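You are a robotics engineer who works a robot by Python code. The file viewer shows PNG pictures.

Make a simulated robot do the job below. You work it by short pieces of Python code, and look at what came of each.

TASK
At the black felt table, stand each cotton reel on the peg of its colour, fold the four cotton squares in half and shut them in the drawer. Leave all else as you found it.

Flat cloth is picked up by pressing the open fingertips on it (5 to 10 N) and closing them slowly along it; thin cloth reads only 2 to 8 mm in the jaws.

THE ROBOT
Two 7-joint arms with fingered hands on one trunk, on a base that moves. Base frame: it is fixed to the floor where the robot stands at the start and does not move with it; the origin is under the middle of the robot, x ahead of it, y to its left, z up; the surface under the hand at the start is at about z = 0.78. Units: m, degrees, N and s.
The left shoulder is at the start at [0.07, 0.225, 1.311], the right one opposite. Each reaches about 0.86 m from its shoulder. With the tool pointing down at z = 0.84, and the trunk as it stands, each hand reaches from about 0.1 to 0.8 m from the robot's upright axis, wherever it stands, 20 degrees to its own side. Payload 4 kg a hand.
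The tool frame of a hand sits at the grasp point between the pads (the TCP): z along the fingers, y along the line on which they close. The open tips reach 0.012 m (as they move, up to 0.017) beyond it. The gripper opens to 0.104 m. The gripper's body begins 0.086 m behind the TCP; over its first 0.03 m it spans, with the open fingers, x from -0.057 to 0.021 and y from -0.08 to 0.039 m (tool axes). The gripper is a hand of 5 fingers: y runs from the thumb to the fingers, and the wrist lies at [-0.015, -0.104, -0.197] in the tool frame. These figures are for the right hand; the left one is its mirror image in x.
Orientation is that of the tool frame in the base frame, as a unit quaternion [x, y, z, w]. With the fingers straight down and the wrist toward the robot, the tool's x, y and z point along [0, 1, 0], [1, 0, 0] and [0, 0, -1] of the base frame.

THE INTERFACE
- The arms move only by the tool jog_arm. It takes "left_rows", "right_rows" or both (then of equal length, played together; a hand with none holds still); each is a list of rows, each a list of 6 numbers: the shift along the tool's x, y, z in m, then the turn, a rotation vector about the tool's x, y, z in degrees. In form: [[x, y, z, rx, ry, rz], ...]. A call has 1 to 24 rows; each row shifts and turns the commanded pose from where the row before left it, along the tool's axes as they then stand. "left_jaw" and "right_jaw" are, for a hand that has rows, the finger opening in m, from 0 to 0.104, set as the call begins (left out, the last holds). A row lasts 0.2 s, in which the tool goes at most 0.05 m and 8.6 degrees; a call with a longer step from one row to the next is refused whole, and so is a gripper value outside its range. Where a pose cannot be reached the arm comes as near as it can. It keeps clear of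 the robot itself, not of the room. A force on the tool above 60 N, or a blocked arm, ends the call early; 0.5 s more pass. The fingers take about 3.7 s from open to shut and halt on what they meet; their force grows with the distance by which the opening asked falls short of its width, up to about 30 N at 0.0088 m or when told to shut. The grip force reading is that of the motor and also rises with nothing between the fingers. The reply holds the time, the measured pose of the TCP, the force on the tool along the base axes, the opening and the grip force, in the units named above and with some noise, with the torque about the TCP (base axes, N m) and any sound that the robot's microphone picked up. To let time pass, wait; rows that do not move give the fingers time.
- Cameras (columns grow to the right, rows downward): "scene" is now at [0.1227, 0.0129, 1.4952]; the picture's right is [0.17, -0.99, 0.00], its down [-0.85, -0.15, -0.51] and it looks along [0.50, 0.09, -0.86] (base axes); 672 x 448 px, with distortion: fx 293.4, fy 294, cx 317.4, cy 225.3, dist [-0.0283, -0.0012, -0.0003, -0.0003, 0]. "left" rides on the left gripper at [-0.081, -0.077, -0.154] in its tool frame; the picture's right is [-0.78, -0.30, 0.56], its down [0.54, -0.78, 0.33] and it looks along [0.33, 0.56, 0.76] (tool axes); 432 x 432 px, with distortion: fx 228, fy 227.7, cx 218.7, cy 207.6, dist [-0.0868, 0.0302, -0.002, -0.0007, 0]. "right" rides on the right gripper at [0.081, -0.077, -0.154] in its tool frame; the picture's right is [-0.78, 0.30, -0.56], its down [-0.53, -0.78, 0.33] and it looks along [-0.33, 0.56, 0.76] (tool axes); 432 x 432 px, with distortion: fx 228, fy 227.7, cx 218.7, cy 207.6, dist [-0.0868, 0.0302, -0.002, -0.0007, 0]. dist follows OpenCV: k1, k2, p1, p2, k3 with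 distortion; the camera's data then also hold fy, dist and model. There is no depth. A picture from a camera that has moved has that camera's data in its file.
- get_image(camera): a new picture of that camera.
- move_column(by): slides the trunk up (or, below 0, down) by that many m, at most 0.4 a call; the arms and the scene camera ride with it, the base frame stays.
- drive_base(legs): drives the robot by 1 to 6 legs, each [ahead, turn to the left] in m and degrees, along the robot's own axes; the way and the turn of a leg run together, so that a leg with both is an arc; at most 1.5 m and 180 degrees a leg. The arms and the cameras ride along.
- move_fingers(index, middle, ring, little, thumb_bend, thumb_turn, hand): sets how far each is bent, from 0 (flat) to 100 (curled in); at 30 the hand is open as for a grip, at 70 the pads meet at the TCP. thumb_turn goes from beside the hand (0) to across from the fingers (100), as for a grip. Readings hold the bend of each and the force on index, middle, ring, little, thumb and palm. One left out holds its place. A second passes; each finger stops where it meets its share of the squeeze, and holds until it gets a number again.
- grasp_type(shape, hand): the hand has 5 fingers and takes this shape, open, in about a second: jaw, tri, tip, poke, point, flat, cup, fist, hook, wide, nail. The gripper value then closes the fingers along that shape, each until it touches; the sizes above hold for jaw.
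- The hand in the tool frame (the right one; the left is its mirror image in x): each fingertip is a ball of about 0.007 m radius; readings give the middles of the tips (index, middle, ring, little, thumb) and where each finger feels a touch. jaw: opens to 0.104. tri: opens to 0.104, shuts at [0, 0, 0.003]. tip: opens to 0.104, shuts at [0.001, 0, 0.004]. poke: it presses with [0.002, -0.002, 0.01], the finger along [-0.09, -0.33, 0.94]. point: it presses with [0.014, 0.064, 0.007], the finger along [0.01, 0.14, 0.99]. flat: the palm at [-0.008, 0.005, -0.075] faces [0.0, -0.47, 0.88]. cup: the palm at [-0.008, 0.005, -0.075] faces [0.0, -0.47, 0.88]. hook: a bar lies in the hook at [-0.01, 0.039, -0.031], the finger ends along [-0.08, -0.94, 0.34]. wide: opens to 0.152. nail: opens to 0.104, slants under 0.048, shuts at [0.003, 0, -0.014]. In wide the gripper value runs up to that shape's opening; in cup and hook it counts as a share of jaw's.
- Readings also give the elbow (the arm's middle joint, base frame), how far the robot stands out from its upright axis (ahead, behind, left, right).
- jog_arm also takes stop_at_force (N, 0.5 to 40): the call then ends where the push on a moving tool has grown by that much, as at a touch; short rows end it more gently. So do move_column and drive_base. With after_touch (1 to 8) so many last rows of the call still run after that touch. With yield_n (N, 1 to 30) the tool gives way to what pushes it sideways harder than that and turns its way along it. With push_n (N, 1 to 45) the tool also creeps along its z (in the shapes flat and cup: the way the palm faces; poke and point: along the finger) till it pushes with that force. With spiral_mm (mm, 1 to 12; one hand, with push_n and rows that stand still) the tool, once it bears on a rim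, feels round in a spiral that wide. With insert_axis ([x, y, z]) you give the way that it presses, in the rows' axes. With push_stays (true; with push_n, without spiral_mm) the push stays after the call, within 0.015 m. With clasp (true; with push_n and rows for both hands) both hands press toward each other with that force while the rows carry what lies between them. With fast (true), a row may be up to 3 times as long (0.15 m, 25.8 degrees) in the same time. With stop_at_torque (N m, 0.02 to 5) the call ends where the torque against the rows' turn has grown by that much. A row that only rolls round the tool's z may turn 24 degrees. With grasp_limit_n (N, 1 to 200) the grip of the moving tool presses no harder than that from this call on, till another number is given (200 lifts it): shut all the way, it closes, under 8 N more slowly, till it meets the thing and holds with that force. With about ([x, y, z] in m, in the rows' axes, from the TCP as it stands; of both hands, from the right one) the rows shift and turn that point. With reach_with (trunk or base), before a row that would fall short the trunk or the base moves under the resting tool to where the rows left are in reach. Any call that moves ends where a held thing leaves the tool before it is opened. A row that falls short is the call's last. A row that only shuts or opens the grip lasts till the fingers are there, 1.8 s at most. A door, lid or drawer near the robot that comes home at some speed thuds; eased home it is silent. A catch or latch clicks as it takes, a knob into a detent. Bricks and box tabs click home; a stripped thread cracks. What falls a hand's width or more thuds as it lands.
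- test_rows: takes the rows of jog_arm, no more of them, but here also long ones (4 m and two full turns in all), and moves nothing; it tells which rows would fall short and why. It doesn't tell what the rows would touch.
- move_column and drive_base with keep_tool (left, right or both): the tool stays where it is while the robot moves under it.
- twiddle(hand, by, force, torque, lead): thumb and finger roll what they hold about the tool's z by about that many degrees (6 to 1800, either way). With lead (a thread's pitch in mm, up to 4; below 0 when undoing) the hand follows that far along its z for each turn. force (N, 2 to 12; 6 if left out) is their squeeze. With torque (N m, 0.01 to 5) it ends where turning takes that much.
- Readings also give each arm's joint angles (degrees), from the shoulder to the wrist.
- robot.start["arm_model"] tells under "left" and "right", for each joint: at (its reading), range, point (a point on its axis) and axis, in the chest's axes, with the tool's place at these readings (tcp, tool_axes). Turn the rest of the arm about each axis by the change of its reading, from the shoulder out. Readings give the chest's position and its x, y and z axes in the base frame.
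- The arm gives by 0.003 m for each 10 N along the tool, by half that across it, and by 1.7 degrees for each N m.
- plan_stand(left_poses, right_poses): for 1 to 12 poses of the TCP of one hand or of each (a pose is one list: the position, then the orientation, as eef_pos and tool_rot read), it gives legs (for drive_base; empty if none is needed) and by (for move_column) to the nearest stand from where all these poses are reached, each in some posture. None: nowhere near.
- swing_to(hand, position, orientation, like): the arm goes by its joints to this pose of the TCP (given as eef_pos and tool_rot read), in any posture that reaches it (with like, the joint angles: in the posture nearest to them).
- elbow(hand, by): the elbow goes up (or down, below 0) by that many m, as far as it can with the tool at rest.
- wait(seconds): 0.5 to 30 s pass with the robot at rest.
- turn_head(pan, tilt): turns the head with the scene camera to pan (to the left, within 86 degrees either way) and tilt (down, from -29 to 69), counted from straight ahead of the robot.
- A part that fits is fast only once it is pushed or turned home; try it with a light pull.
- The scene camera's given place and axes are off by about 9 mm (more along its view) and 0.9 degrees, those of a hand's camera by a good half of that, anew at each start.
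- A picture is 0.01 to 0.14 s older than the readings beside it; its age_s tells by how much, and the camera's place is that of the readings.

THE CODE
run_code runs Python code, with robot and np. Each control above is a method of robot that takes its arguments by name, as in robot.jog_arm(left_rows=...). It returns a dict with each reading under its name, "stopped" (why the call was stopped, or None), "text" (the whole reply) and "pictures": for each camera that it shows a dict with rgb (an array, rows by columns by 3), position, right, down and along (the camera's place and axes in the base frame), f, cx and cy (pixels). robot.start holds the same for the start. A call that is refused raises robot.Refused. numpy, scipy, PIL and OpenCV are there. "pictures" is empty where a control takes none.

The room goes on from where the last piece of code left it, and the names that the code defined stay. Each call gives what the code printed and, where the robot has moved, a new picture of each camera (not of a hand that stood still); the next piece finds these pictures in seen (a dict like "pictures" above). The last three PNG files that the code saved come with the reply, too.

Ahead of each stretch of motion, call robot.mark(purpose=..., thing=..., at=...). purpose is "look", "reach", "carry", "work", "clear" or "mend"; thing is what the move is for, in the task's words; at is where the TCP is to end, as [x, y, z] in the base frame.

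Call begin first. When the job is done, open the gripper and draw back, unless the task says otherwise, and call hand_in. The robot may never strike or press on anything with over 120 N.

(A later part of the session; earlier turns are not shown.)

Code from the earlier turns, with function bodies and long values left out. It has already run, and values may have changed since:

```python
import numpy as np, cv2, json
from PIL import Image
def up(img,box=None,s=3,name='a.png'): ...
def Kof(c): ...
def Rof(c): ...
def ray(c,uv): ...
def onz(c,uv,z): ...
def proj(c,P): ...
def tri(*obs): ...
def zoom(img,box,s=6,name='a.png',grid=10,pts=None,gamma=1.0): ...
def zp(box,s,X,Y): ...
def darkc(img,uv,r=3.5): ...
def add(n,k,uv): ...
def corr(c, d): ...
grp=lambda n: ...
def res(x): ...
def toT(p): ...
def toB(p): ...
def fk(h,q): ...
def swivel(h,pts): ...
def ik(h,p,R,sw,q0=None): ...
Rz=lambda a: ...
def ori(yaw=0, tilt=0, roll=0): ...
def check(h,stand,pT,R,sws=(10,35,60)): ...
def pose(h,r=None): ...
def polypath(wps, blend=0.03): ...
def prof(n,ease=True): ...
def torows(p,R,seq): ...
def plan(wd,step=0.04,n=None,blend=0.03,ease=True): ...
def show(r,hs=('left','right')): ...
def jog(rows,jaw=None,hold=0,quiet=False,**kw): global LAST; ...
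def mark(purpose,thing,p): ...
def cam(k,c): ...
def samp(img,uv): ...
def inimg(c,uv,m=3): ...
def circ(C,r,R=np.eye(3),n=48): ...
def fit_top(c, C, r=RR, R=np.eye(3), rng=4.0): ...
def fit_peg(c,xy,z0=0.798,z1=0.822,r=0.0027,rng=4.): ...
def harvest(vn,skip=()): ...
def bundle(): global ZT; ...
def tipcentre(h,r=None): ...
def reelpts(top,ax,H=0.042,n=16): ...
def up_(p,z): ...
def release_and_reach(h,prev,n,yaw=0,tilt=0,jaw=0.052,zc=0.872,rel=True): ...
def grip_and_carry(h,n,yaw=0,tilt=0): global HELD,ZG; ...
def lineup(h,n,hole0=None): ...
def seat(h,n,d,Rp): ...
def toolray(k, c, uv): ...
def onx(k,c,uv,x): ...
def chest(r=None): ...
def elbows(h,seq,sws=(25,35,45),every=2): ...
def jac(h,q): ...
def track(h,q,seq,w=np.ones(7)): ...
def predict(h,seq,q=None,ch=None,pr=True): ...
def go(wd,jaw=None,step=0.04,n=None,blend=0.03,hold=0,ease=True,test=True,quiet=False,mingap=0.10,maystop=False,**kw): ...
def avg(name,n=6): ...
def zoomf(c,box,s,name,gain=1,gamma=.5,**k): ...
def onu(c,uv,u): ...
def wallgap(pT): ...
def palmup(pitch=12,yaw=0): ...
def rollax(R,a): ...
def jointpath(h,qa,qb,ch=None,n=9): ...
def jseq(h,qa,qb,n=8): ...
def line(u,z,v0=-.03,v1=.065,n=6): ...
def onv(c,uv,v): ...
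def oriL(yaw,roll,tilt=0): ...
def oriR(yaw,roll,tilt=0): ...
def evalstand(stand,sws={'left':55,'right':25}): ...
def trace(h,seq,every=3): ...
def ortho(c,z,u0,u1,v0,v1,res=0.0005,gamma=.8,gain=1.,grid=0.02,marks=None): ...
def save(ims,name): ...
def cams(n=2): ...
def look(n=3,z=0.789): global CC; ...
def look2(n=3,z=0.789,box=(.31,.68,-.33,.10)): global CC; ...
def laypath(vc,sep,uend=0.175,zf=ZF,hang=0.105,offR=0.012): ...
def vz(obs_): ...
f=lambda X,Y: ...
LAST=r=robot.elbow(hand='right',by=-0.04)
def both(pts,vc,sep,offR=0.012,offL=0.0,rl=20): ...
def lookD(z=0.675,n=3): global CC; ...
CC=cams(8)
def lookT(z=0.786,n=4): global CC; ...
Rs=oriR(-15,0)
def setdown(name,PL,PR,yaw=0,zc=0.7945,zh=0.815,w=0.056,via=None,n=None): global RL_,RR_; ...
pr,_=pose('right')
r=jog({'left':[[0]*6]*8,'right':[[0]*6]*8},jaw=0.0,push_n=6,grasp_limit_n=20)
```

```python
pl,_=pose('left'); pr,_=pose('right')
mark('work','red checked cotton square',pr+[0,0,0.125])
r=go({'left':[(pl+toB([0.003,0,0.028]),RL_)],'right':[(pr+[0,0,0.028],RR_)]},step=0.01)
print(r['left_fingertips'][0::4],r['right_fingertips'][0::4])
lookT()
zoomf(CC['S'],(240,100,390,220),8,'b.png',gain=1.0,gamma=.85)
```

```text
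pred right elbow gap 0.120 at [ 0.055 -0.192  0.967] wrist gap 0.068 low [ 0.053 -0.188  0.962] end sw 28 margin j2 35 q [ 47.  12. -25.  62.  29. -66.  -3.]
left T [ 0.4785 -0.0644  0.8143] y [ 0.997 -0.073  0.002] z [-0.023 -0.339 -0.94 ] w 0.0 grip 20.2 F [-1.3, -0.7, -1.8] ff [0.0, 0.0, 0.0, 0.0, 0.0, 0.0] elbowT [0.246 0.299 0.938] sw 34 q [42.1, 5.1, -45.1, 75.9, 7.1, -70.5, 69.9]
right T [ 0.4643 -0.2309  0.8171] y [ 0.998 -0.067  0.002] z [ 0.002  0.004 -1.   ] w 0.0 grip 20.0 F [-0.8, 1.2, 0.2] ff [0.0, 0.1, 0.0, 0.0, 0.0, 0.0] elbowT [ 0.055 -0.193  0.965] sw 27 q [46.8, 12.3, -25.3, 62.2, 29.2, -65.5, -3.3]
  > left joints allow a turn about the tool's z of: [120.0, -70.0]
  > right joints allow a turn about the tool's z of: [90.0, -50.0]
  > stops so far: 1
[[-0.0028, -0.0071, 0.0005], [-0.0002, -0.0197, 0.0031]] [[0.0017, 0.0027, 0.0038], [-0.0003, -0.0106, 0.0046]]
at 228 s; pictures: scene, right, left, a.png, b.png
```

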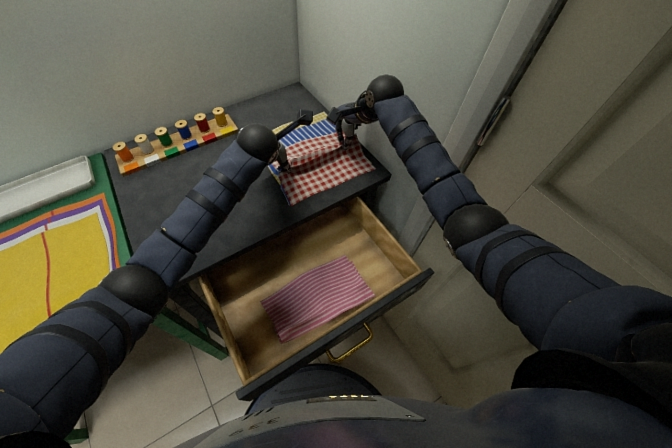

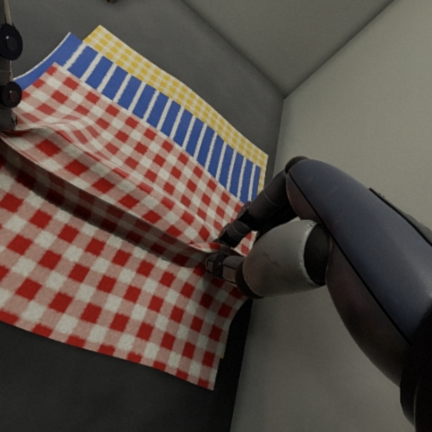

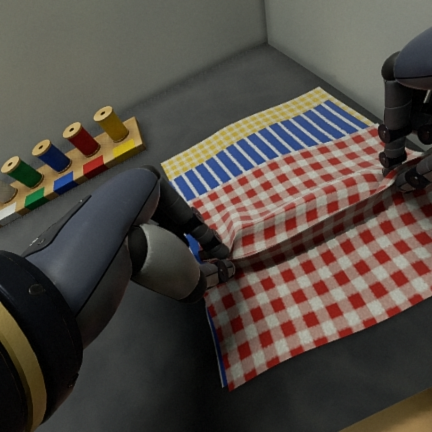

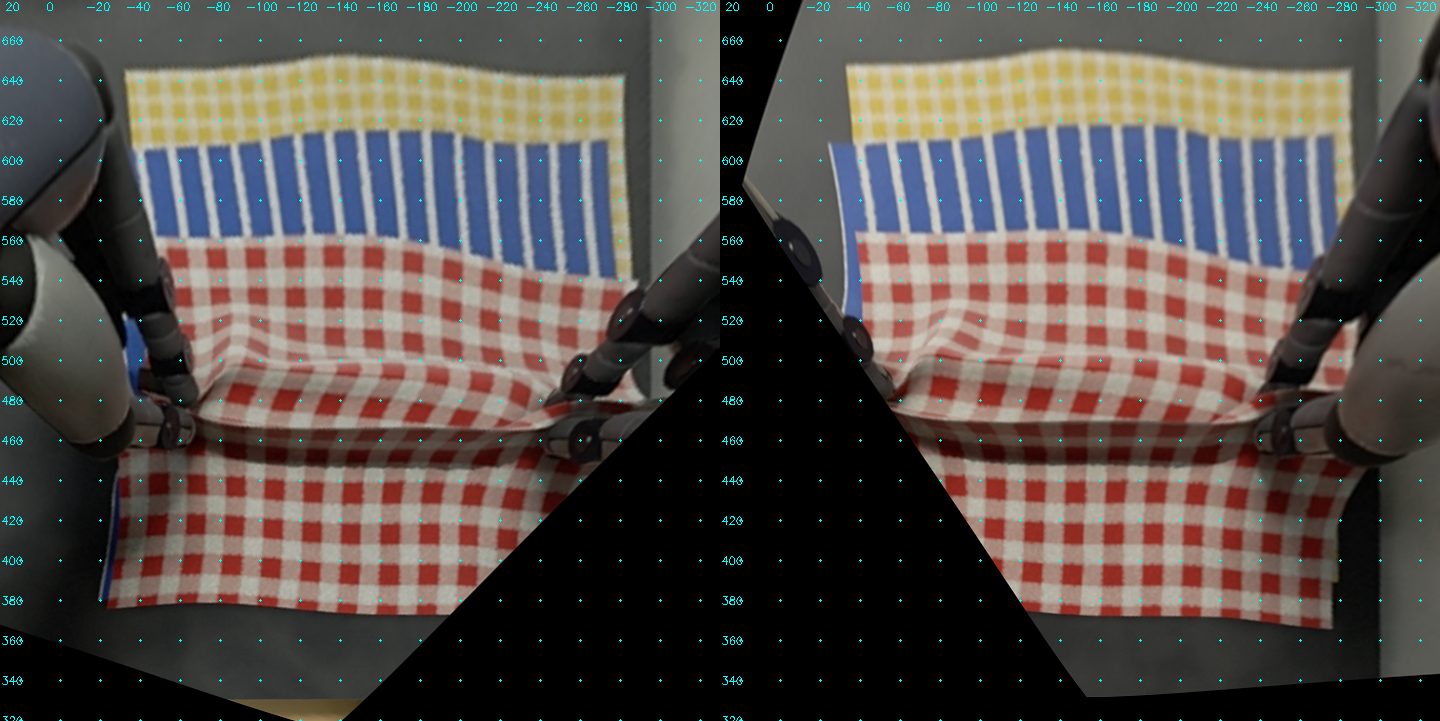

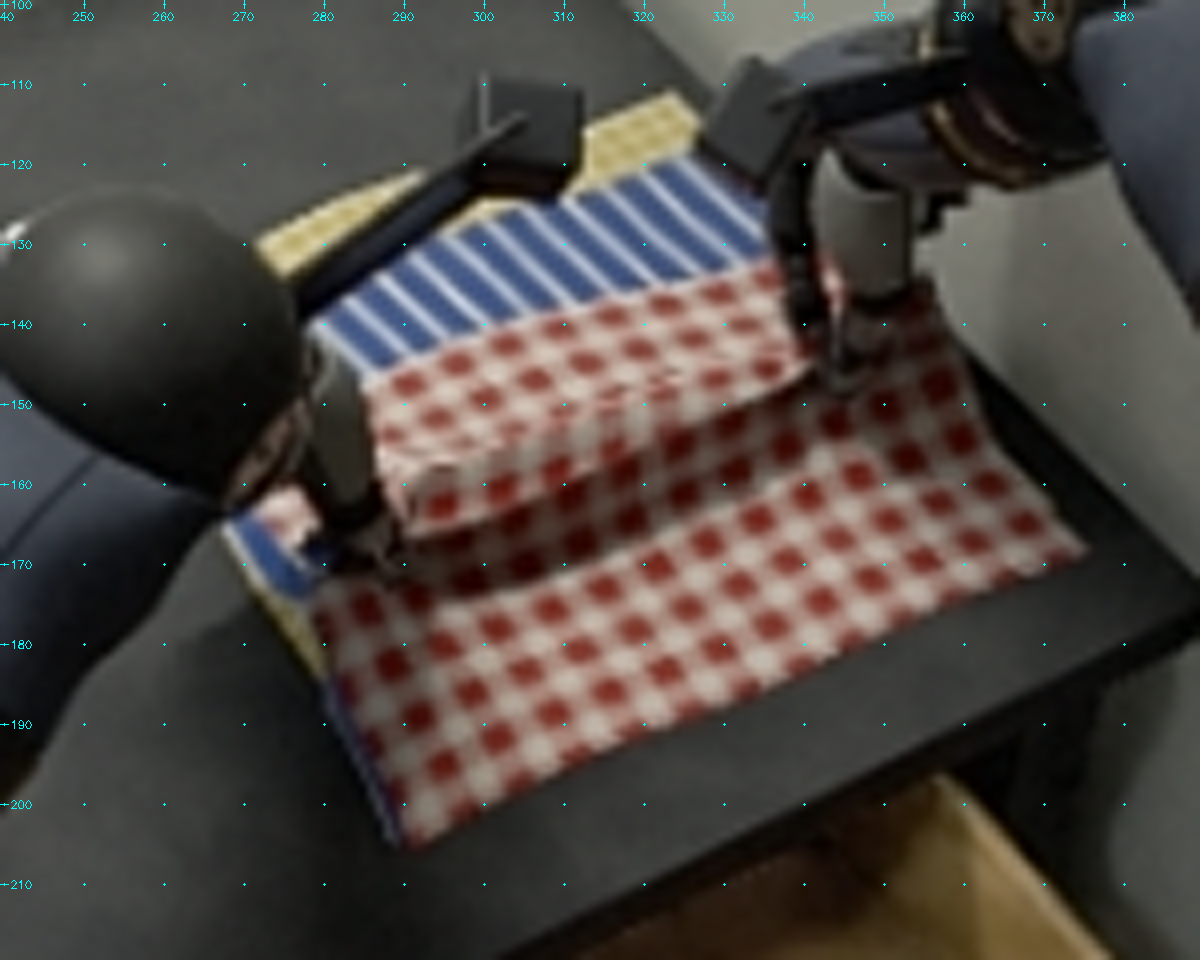

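```python
CC=cams(3)
show(LAST)
save([CC['L']['rgb'],CC['R']['rgb']],'a.png')
Image.fromarray(cv2.resize(CC['S']['rgb'],None,fx=1.6,fy=1.6,interpolation=cv2.INTER_CUBIC)).save('b.png')
```

```text
left T [ 0.4785 -0.0644  0.8143] y [ 0.997 -0.073  0.002] z [-0.023 -0.339 -0.94 ] w 0.0 grip 20.2 F [-1.3, -0.7, -1.8] ff [0.0, 0.0, 0.0, 0.0, 0.0, 0.0] elbowT [0.246 0.299 0.938] sw 34 q [42.1, 5.1, -45.1, 75.9, 7.1, -70.5, 69.9]
right T [ 0.4643 -0.2309  0.8171] y [ 0.998 -0.067  0.002] z [ 0.002  0.004 -1.   ] w 0.0 grip 20.0 F [-0.8, 1.2, 0.2] ff [0.0, 0.1, 0.0, 0.0, 0.0, 0.0] elbowT [ 0.055 -0.193  0.965] sw 27 q [46.8, 12.3, -25.3, 62.2, 29.2, -65.5, -3.3]
  > left joints allow a turn about the tool's z of: [120.0, -70.0]
  > right joints allow a turn about the tool's z of: [90.0, -50.0]
  > stops so far: 1
at 228 s; pictures: a.png, b.png
```

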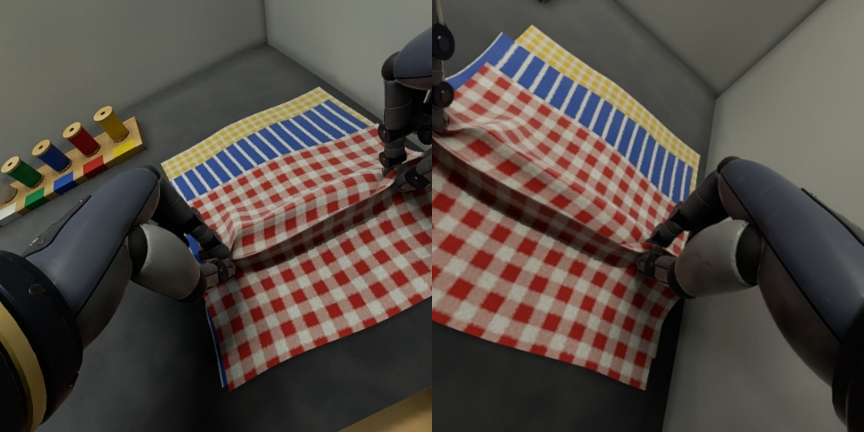

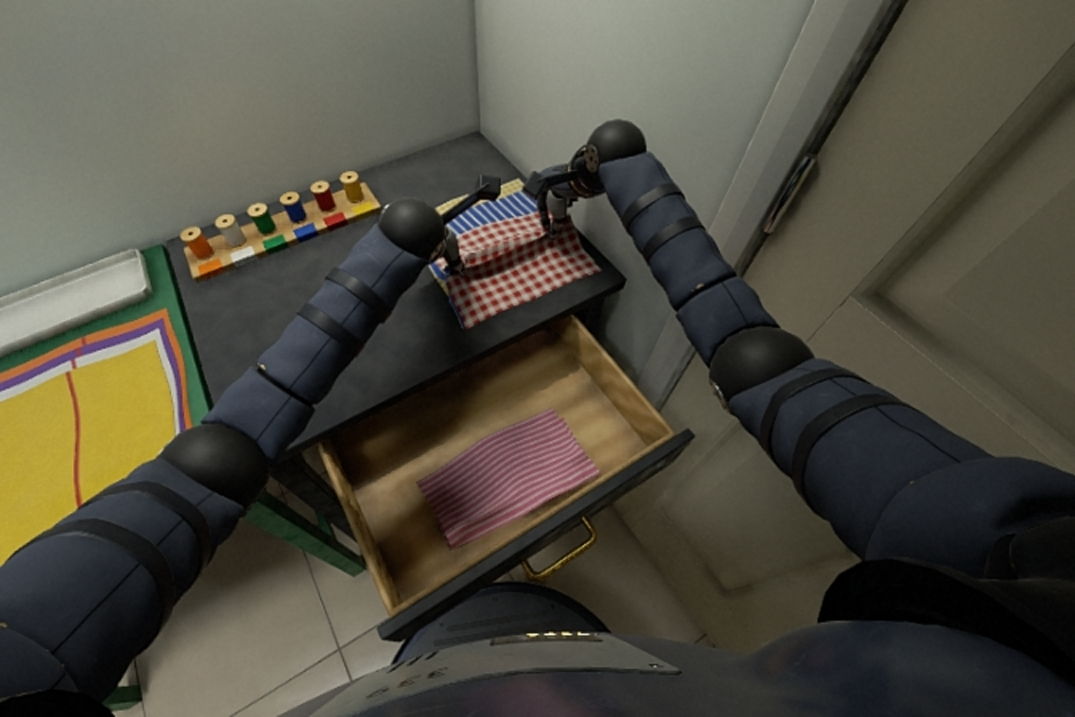

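```python
mark('carry','red checked cotton square',toB([0.462,-0.231,0.865]))
r=go({'left':[(toB([0.477,-0.062,0.863]),oriL(-2,20))],'right':[(toB([0.464,-0.231,0.865]),oriR(-2,0))]},step=0.015)
lookT()
save([CC['L']['rgb'],CC['R']['rgb']],'b.png')
```

```text
pred right elbow gap 0.110 at [ 0.062 -0.202  0.979] wrist gap 0.063 low [ 0.056 -0.194  0.966] end sw 28 margin j2 35 q [ 50.  13. -25.  66.  31. -72.  -4.]
left T [ 0.4759 -0.0623  0.863 ] y [ 0.999 -0.034  0.001] z [-0.01 -0.34 -0.94] w 0.0 grip 19.8 F [0.5, -1.7, -1.9] ff [0.0, 0.1, 0.0, 0.0, 0.0, 0.0] elbowT [0.253 0.293 0.948] sw 33 q [44.5, 4.5, -43.2, 81.1, 7.2, -78.9, 70.4]
right T [ 0.4638 -0.2308  0.8651] y [ 0.999 -0.034 -0.001] z [-0.002 -0.001 -1.   ] w 0.0 grip 20.1 F [0.0, 1.3, 0.5] ff [0.0, 0.0, 0.0, 0.0, 0.0, 0.0] elbowT [ 0.062 -0.202  0.98 ] sw 28 q [49.9, 13.2, -24.8, 66.0, 31.0, -72.0, -3.9]
  > left joints allow a turn about the tool's z of: [130.0, -70.0]
  > right joints allow a turn about the tool's z of: [100.0, -50.0]
  > stops so far: 1
at 229 s; pictures: scene, right, left, a.png, b.png
```

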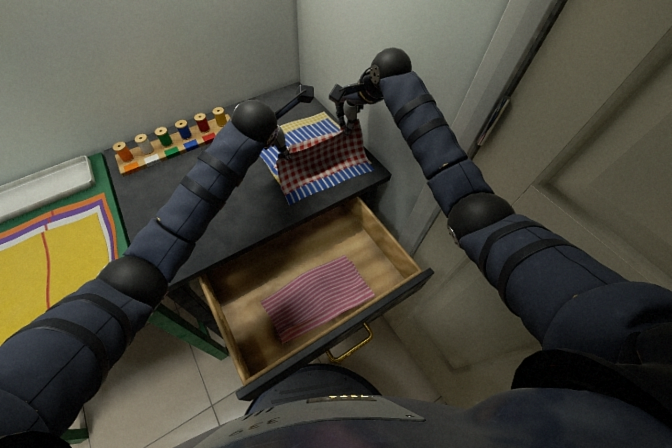

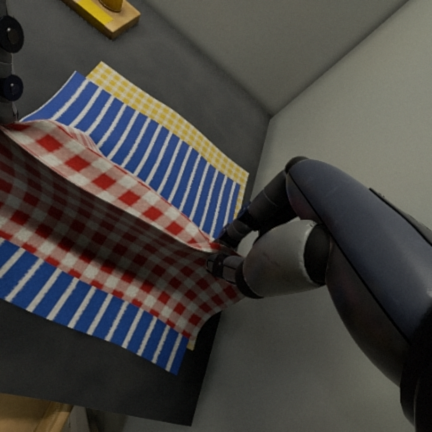

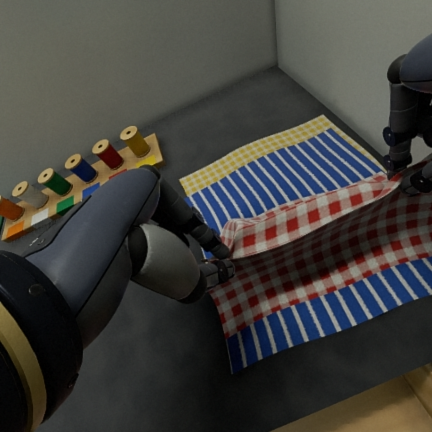

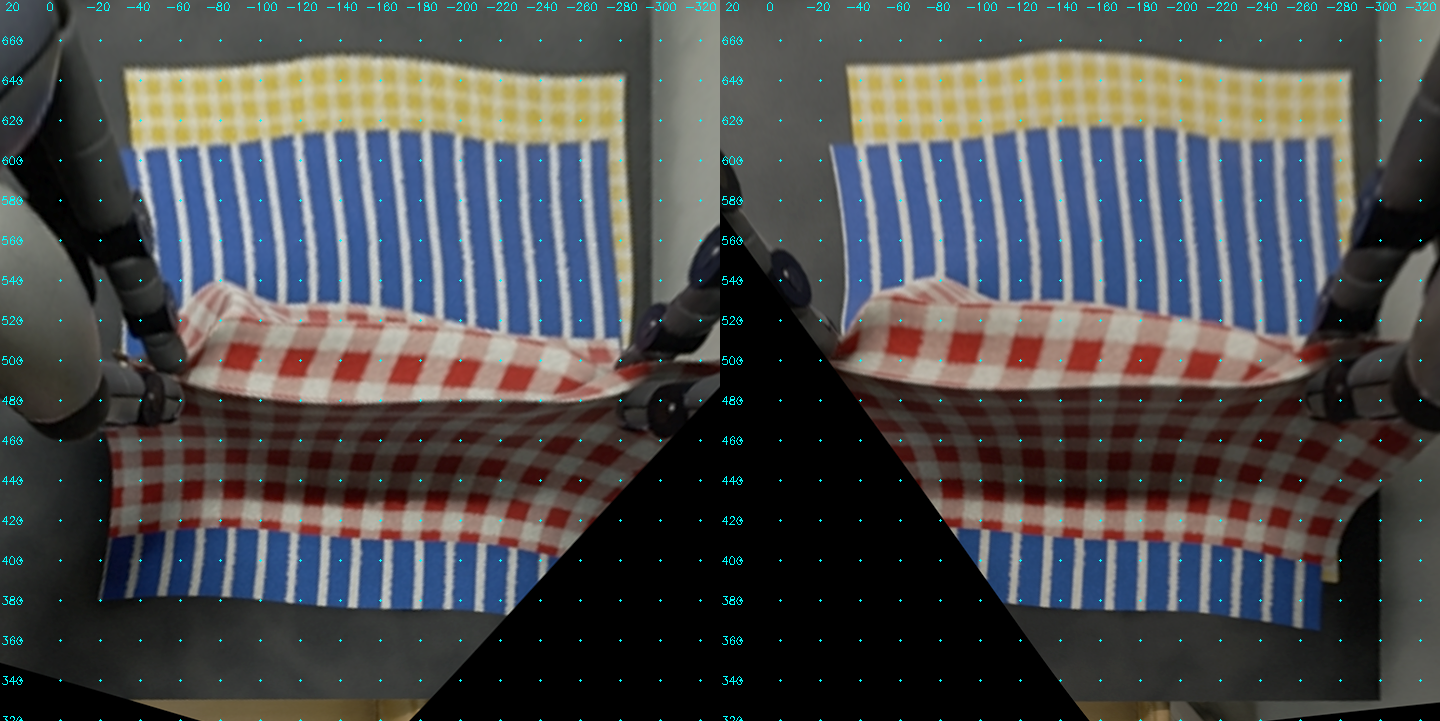

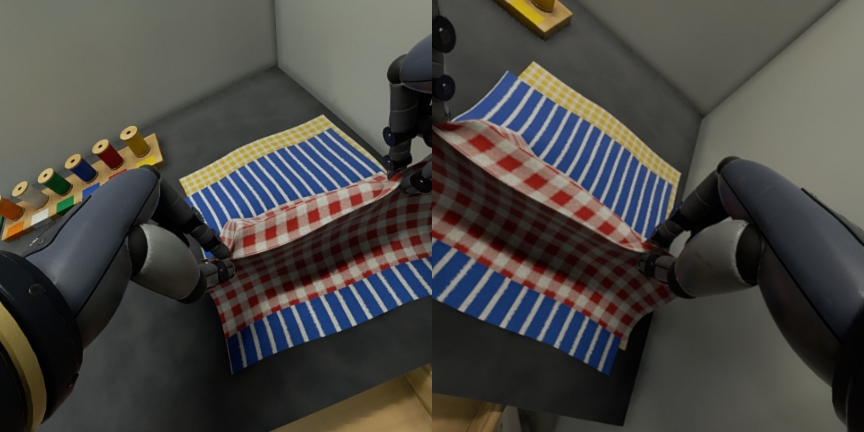

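```python
mark('carry','red checked cotton square',toB([0.44,-0.21,0.92]))
r=go({'left':[(toB([0.475,-0.058,0.90]),oriL(-1,20,2)),(toB([0.453,-0.036,0.922]),oriL(0,20,5))],'right':[(toB([0.464,-0.229,0.902]),oriR(-1,0,2)),(toB([0.444,-0.208,0.924]),oriR(0,0,5))]},step=0.02)
CC=cams(3)
save([cv2.resize(CC[k]['rgb'],None,fx=1.7,fy=1.7,interpolation=cv2.INTER_CUBIC) for k in 'LR'],'a.png')
zoomf(CC['S'],(240,90,400,230),6,'b.png',gamma=.7,grid=0)
```

```text
pred right elbow gap 0.101 at [ 0.046 -0.211  0.97 ] wrist gap 0.063 low [ 0.046 -0.211  0.97 ] end sw 27 margin j2 36 q [ 47.  16. -23.  82.  32. -78.  -0.]
left T [ 0.4533 -0.0367  0.9221] y [0.997 0.006 0.082] z [ 0.079 -0.337 -0.938] w 0.0 grip 20.2 F [1.6, -1.6, -1.6] ff [0.0, 0.0, 0.0, 0.1, 0.0, 0.0] elbowT [0.26  0.308 0.949] sw 34 q [44.7, 7.5, -44.0, 95.7, 4.1, -90.4, 73.2]
right T [ 0.4433 -0.2088  0.9231] y [0.996 0.004 0.089] z [ 0.089  0.001 -0.996] w 0.0 grip 20.2 F [0.0, 0.6, 0.7] ff [0.0, 0.0, 0.1, 0.1, 0.0, 0.0] elbowT [ 0.046 -0.212  0.969] sw 27 q [47.1, 15.9, -23.0, 81.8, 32.4, -78.1, -0.5]
  > left joints allow a turn about the tool's z of: [220.0, -50.0]
  > right joints allow a turn about the tool's z of: [130.0, -80.0]
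  > stops so far: 1
at 232 s; pictures: scene, right, left, a.png, b.png
```

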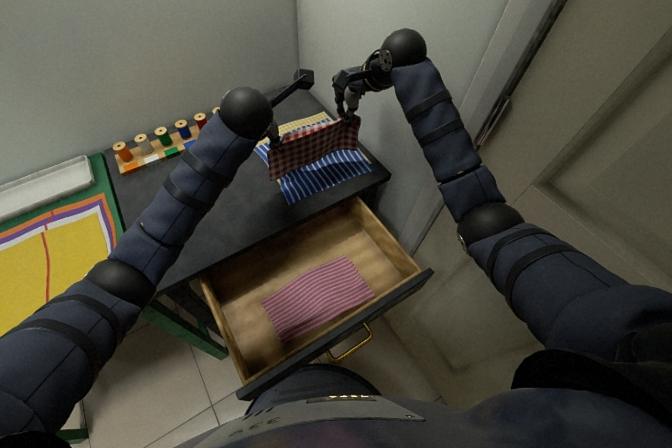

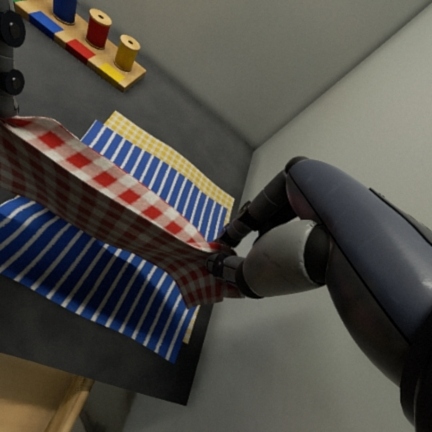

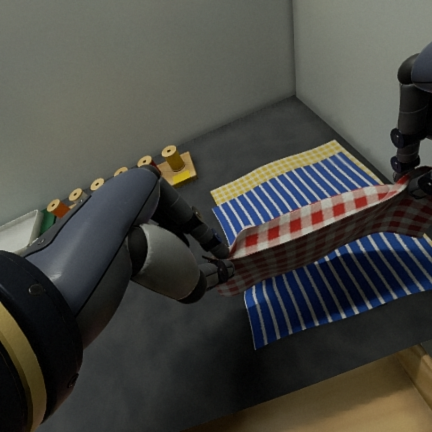

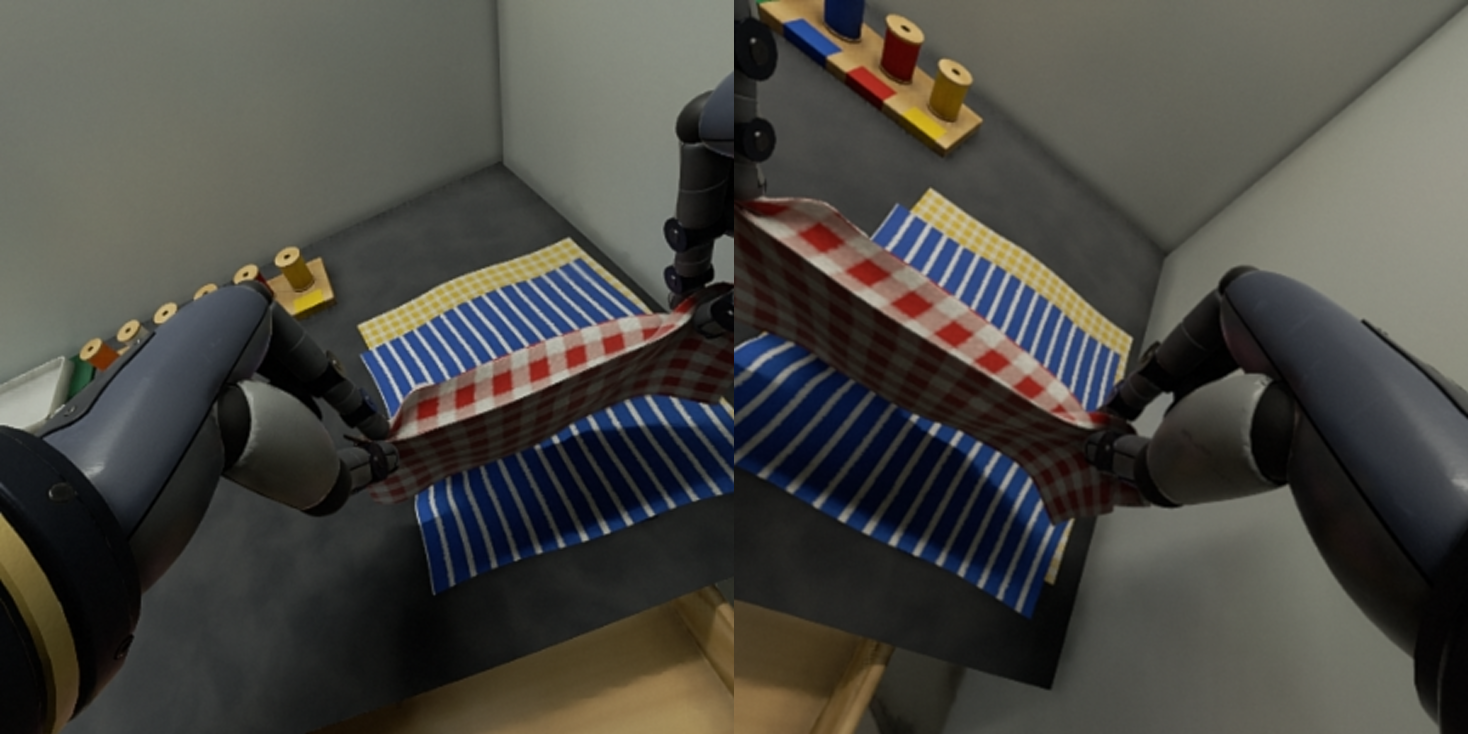

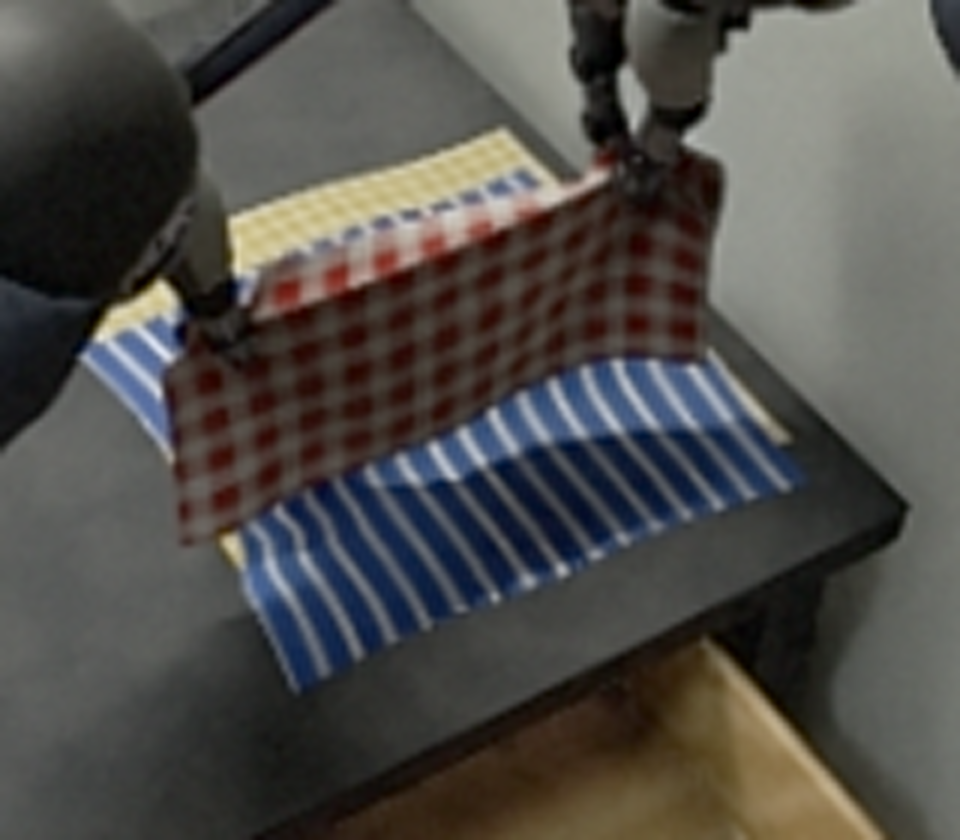

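```python
S,L,R=CC['S'],CC['L'],CC['R']
a=zoomf(L,(195,240,275,310),9,'a.png',gamma=.5,grid=10); b=zoomf(R,(170,225,260,315),7,'b.png',gamma=.5,grid=10)
save([a,b],'a.png')
print([ (k,np.round(toT(onu(S,uv,uu)),3)) for k,uv,uu in [('BL',(270.2,180.5),0.44),('TL',(268,152.5),0.44),('BR',(356.7,149.7),0.44),('TR',(360.3,117.5),0.44),('Bm',(315,162),0.44),('Tm',(315,131),0.44)]])
P,e=tri((S,(270.2,180.5)),(L,(219,294))); print(toT(P),e)
zoomf(S,(255,105,375,195),9,'b.png',gamma=.5,grid=0)
```

```text
[('BL', array([ 0.435, -0.068,  0.826])), ('TL', array([ 0.434, -0.075,  0.912])), ('BR', array([ 0.398, -0.322,  0.8  ])), ('TR', array([ 0.399, -0.319,  0.905])), ('Bm', array([ 0.417, -0.192,  0.822])), ('Tm', array([ 0.417, -0.192,  0.919]))]
[ 0.4446 -0.0055  0.8227] [0.002, 0.002]
at 232 s; pictures: a.png, b.png
```

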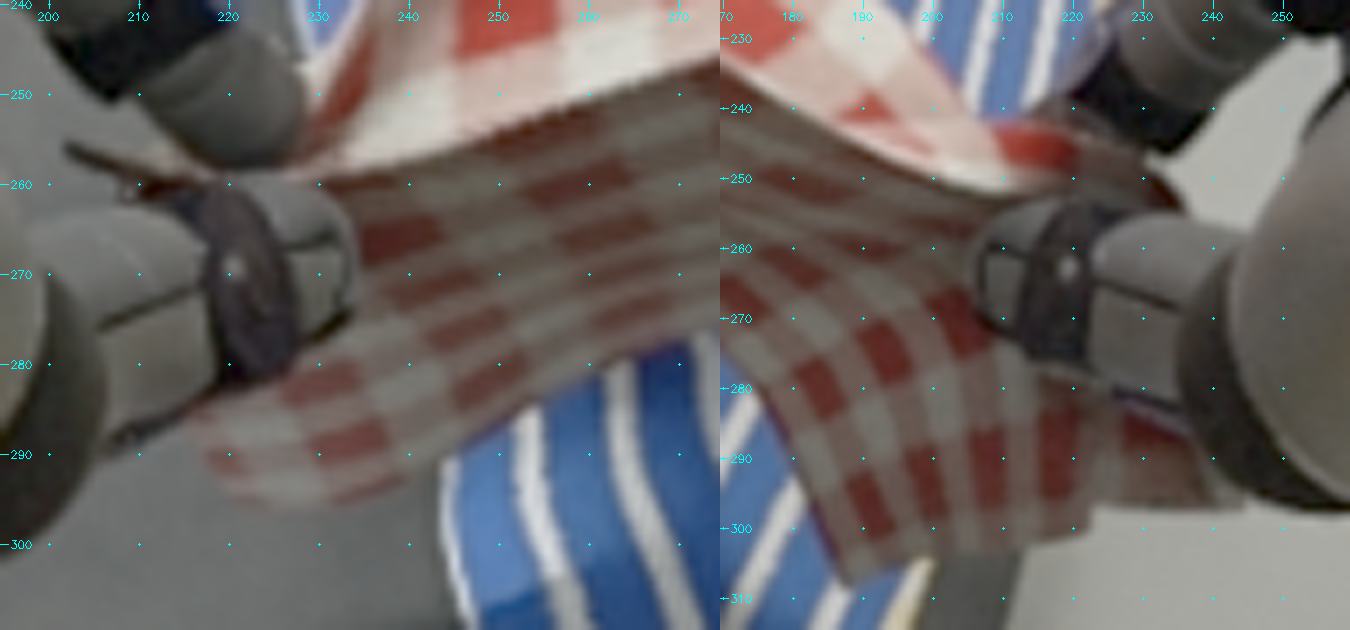

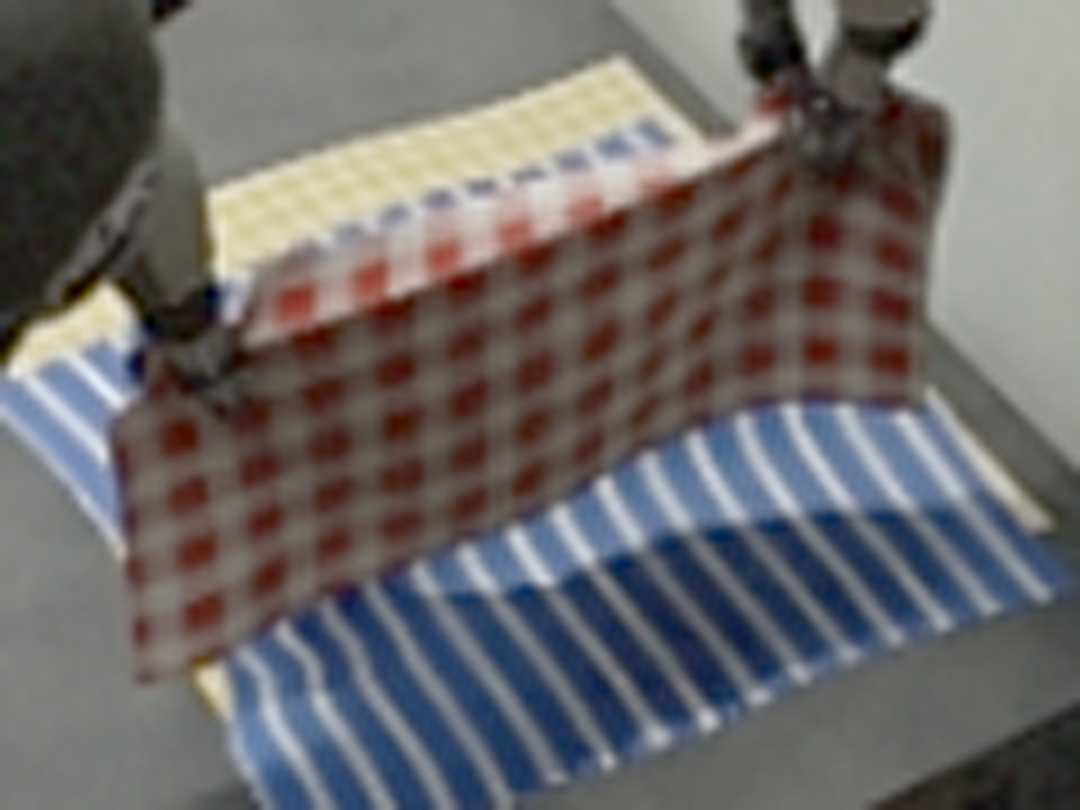

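```python
P,e=tri((S,(357.2,149.9)),(R,(222.5,301.5))); print('near BR',toT(P),e)
for z in (0.79,0.80,0.81,0.82,0.83,0.84): print(z,np.round(toT(onz(R,(244.5,297),z)),3), np.round(proj(S,onz(R,(244.5,297),z)),1))
print('tips',[ (h,[np.round(toT(pose(h)[0]+pose(h)[1]@np.array(t)),4) for t in np.array(LAST[h+'_finger tips'])[[0,4]]]) for h in ('left','right')] if 'left_finger tips' in LAST else [k for k in LAST if 'left' in k])
a=zoomf(L,(215,170,432,300),5,'a.png',gamma=.6,grid=10)
b=zoomf(R,(0,100,260,315),5,'b.png',gamma=.6,grid=10)
```

```text
near BR [ 0.4553 -0.2941  0.7854] [0.0167, 0.0167]
0.79 [ 0.477 -0.348  0.79 ] [373.1 133.9]
0.8 [ 0.472 -0.34   0.8  ] [372.4 133. ]
0.81 [ 0.468 -0.332  0.81 ] [371.7 132. ]
0.82 [ 0.463 -0.325  0.82 ] [370.9 131. ]
0.83 [ 0.459 -0.317  0.83 ] [370.1 130. ]
0.84 [ 0.454 -0.309  0.84 ] [369.3 128.9]
tips ['left_eef_pos', 'left_tool_rot', 'left_wrist_force', 'left_wrist_torque', 'left_width', 'left_finger_force', 'left_shape', 'left_bend', 'left_finger forces', 'left_fingertips', 'left_joint angles', 'left_elbow', "left joints allow a turn about the tool's z of", 'trunk travel left (down, up)']
at 232 s; pictures: a.png, b.png
```

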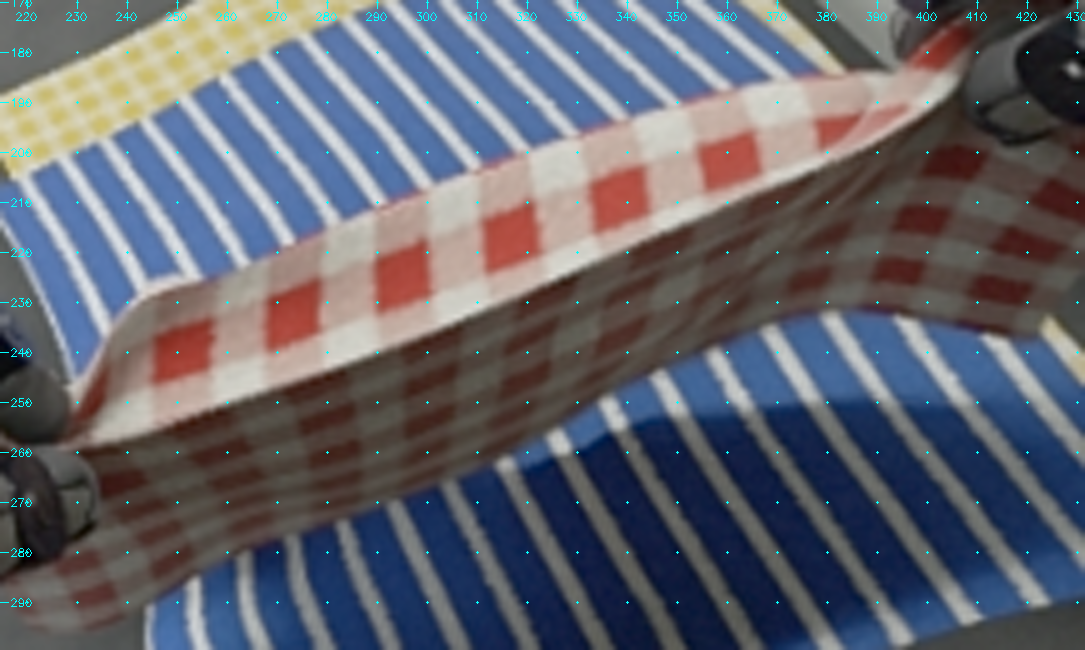

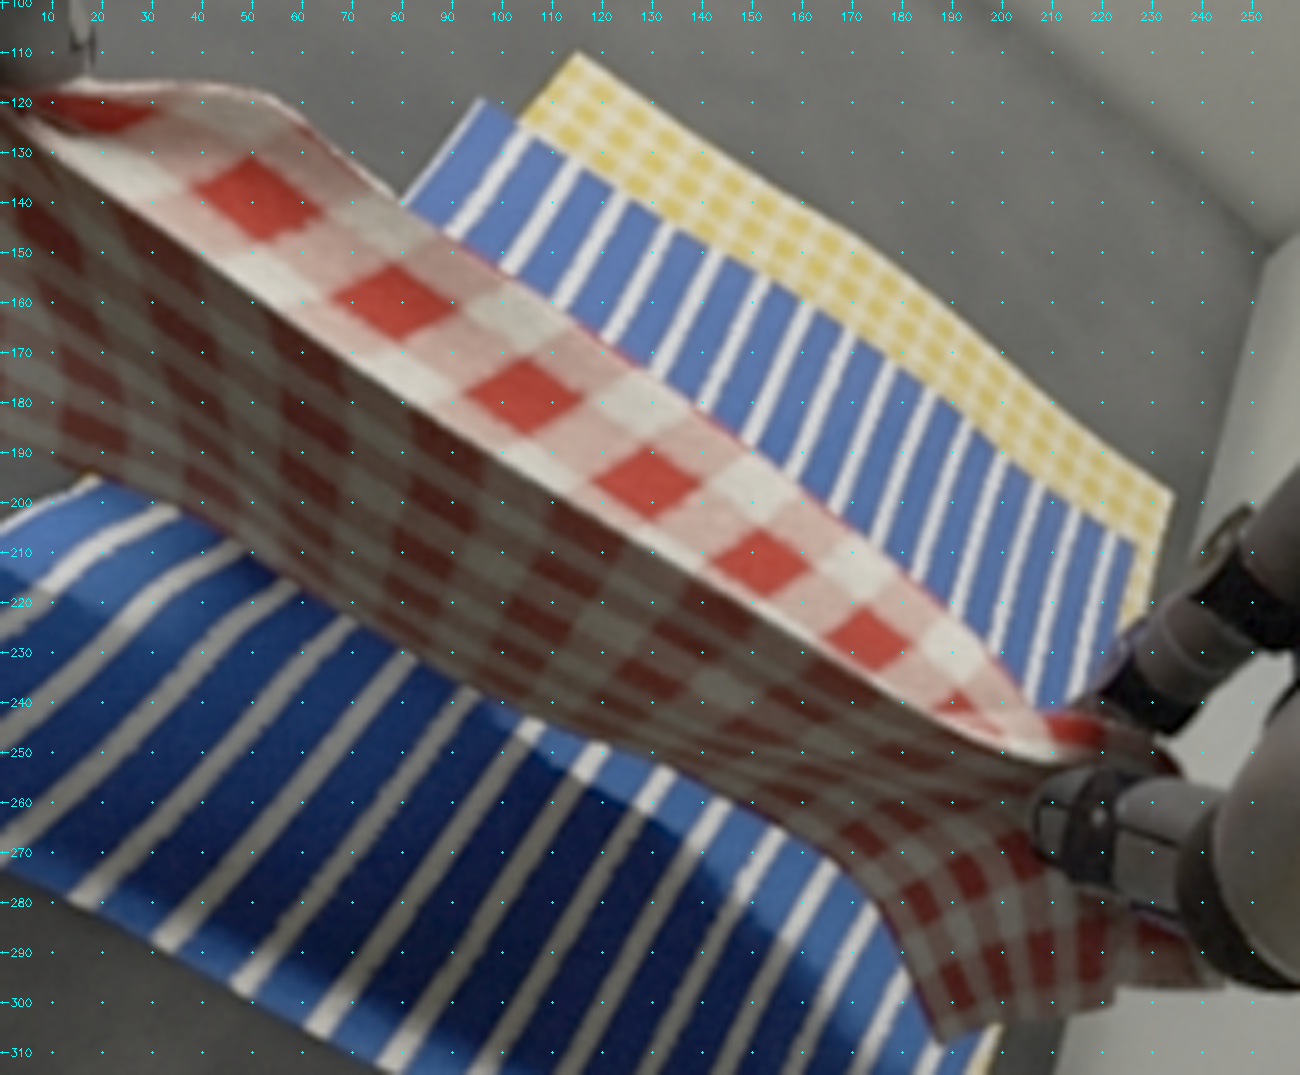

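```python
Ls=[(251,239),(273,233),(295,226),(317,217),(338,209),(360,202)]; Rs=[(51,139),(78,158),(104,178),(128,196),(151,212),(172,227)]
Ps=[]
for a,b in zip(Ls,Rs):
    P,e=tri((L,a),(R,b)); Ps.append(P); print(toT(P),e)
print(np.linalg.norm(np.diff(Ps,axis=0),axis=1))
P,e=tri((S,(357.2,149.9)),(R,(187,308)),(L,(422,237))); print('near BR',toT(P),e)
for h in ('left','right'): print(h,LAST[h+'_fingertips'])
```

```text
[ 0.4493 -0.0651  0.9181] [0.0004, 0.0004]
[ 0.4477 -0.0849  0.9175] [0.0012, 0.0012]
[ 0.4477 -0.1056  0.9135] [0.0012, 0.0012]
[ 0.4473 -0.1266  0.9123] [0.0004, 0.0004]
[ 0.4477 -0.1477  0.9095] [0.0004, 0.0004]
[ 0.4458 -0.168   0.9095] [0.0006, 0.0006]
[0.0199 0.021  0.0211 0.0212 0.0204]
near BR [ 0.4162 -0.2431  0.8268] [0.0007, 0.0001, 0.0008]
left [[-0.0025, -0.0064, 0.0011], [0.0076, -0.0034, -0.0588], [0.0249, -0.0045, -0.0652], [0.0371, -0.0058, -0.0698], [-0.0002, -0.0197, 0.0031]]
right [[0.0017, 0.0027, 0.0038], [-0.0095, -0.0022, -0.0598], [-0.0259, -0.0038, -0.0658], [-0.0365, -0.0065, -0.0694], [-0.0003, -0.0106, 0.0046]]
at 232 s; pictures: none, as the robot has not moved
```

```python
vc,sep=0.0225,0.173
mark('carry','red checked cotton square',toB([0.165,vc-sep/2,0.692]))
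wd=both([(0.33,0.915,8),(0.280,0.86,12),(0.277,0.797,12)],vc,sep,offR=0.004,offL=0.013)
r=go(wd,step=0.03,blend=0.03)
lookD(0.68)
zoomf(CC['S'],(190,170,450,400),4,'b.png',gamma=.7,grid=0)
```

```text
pred right elbow gap 0.101 at [ 0.041 -0.211  0.965] wrist gap 0.088 low [-0.143 -0.166  0.868] end sw 28 margin j4 19 q [  7.  22. -32. 120.   9. -66.  19.]
left T [0.2908 0.1093 0.7959] y [ 0.978 -0.001  0.209] z [ 0.196 -0.342 -0.919] w 0.0 grip 20.4 F [-1.8, -0.2, 0.9] ff [0.0, 0.0, 0.1, 0.0, 0.1, 0.0] elbowT [0.15  0.496 0.892] sw 37 q [11.3, 31.7, -59.5, 128.3, -22.7, -84.4, 92.1]
right T [ 0.2813 -0.0622  0.7969] y [ 0.978 -0.004  0.207] z [ 0.207 -0.002 -0.978] w 0.0 grip 20.3 F [0.5, -1.6, 0.6] ff [0.0, 0.0, 0.0, 0.0, 0.1, 0.2] elbowT [-0.142 -0.165  0.868] sw 28 q [7.3, 21.9, -32.7, 119.9, 8.4, -65.8, 19.6]
  > left joints allow a turn about the tool's z of: [360.0, -60.0]
  > right joints allow a turn about the tool's z of: [50.0, -240.0]
  > stops so far: 1
at 236 s; pictures: scene, right, left, a.png, b.png
```

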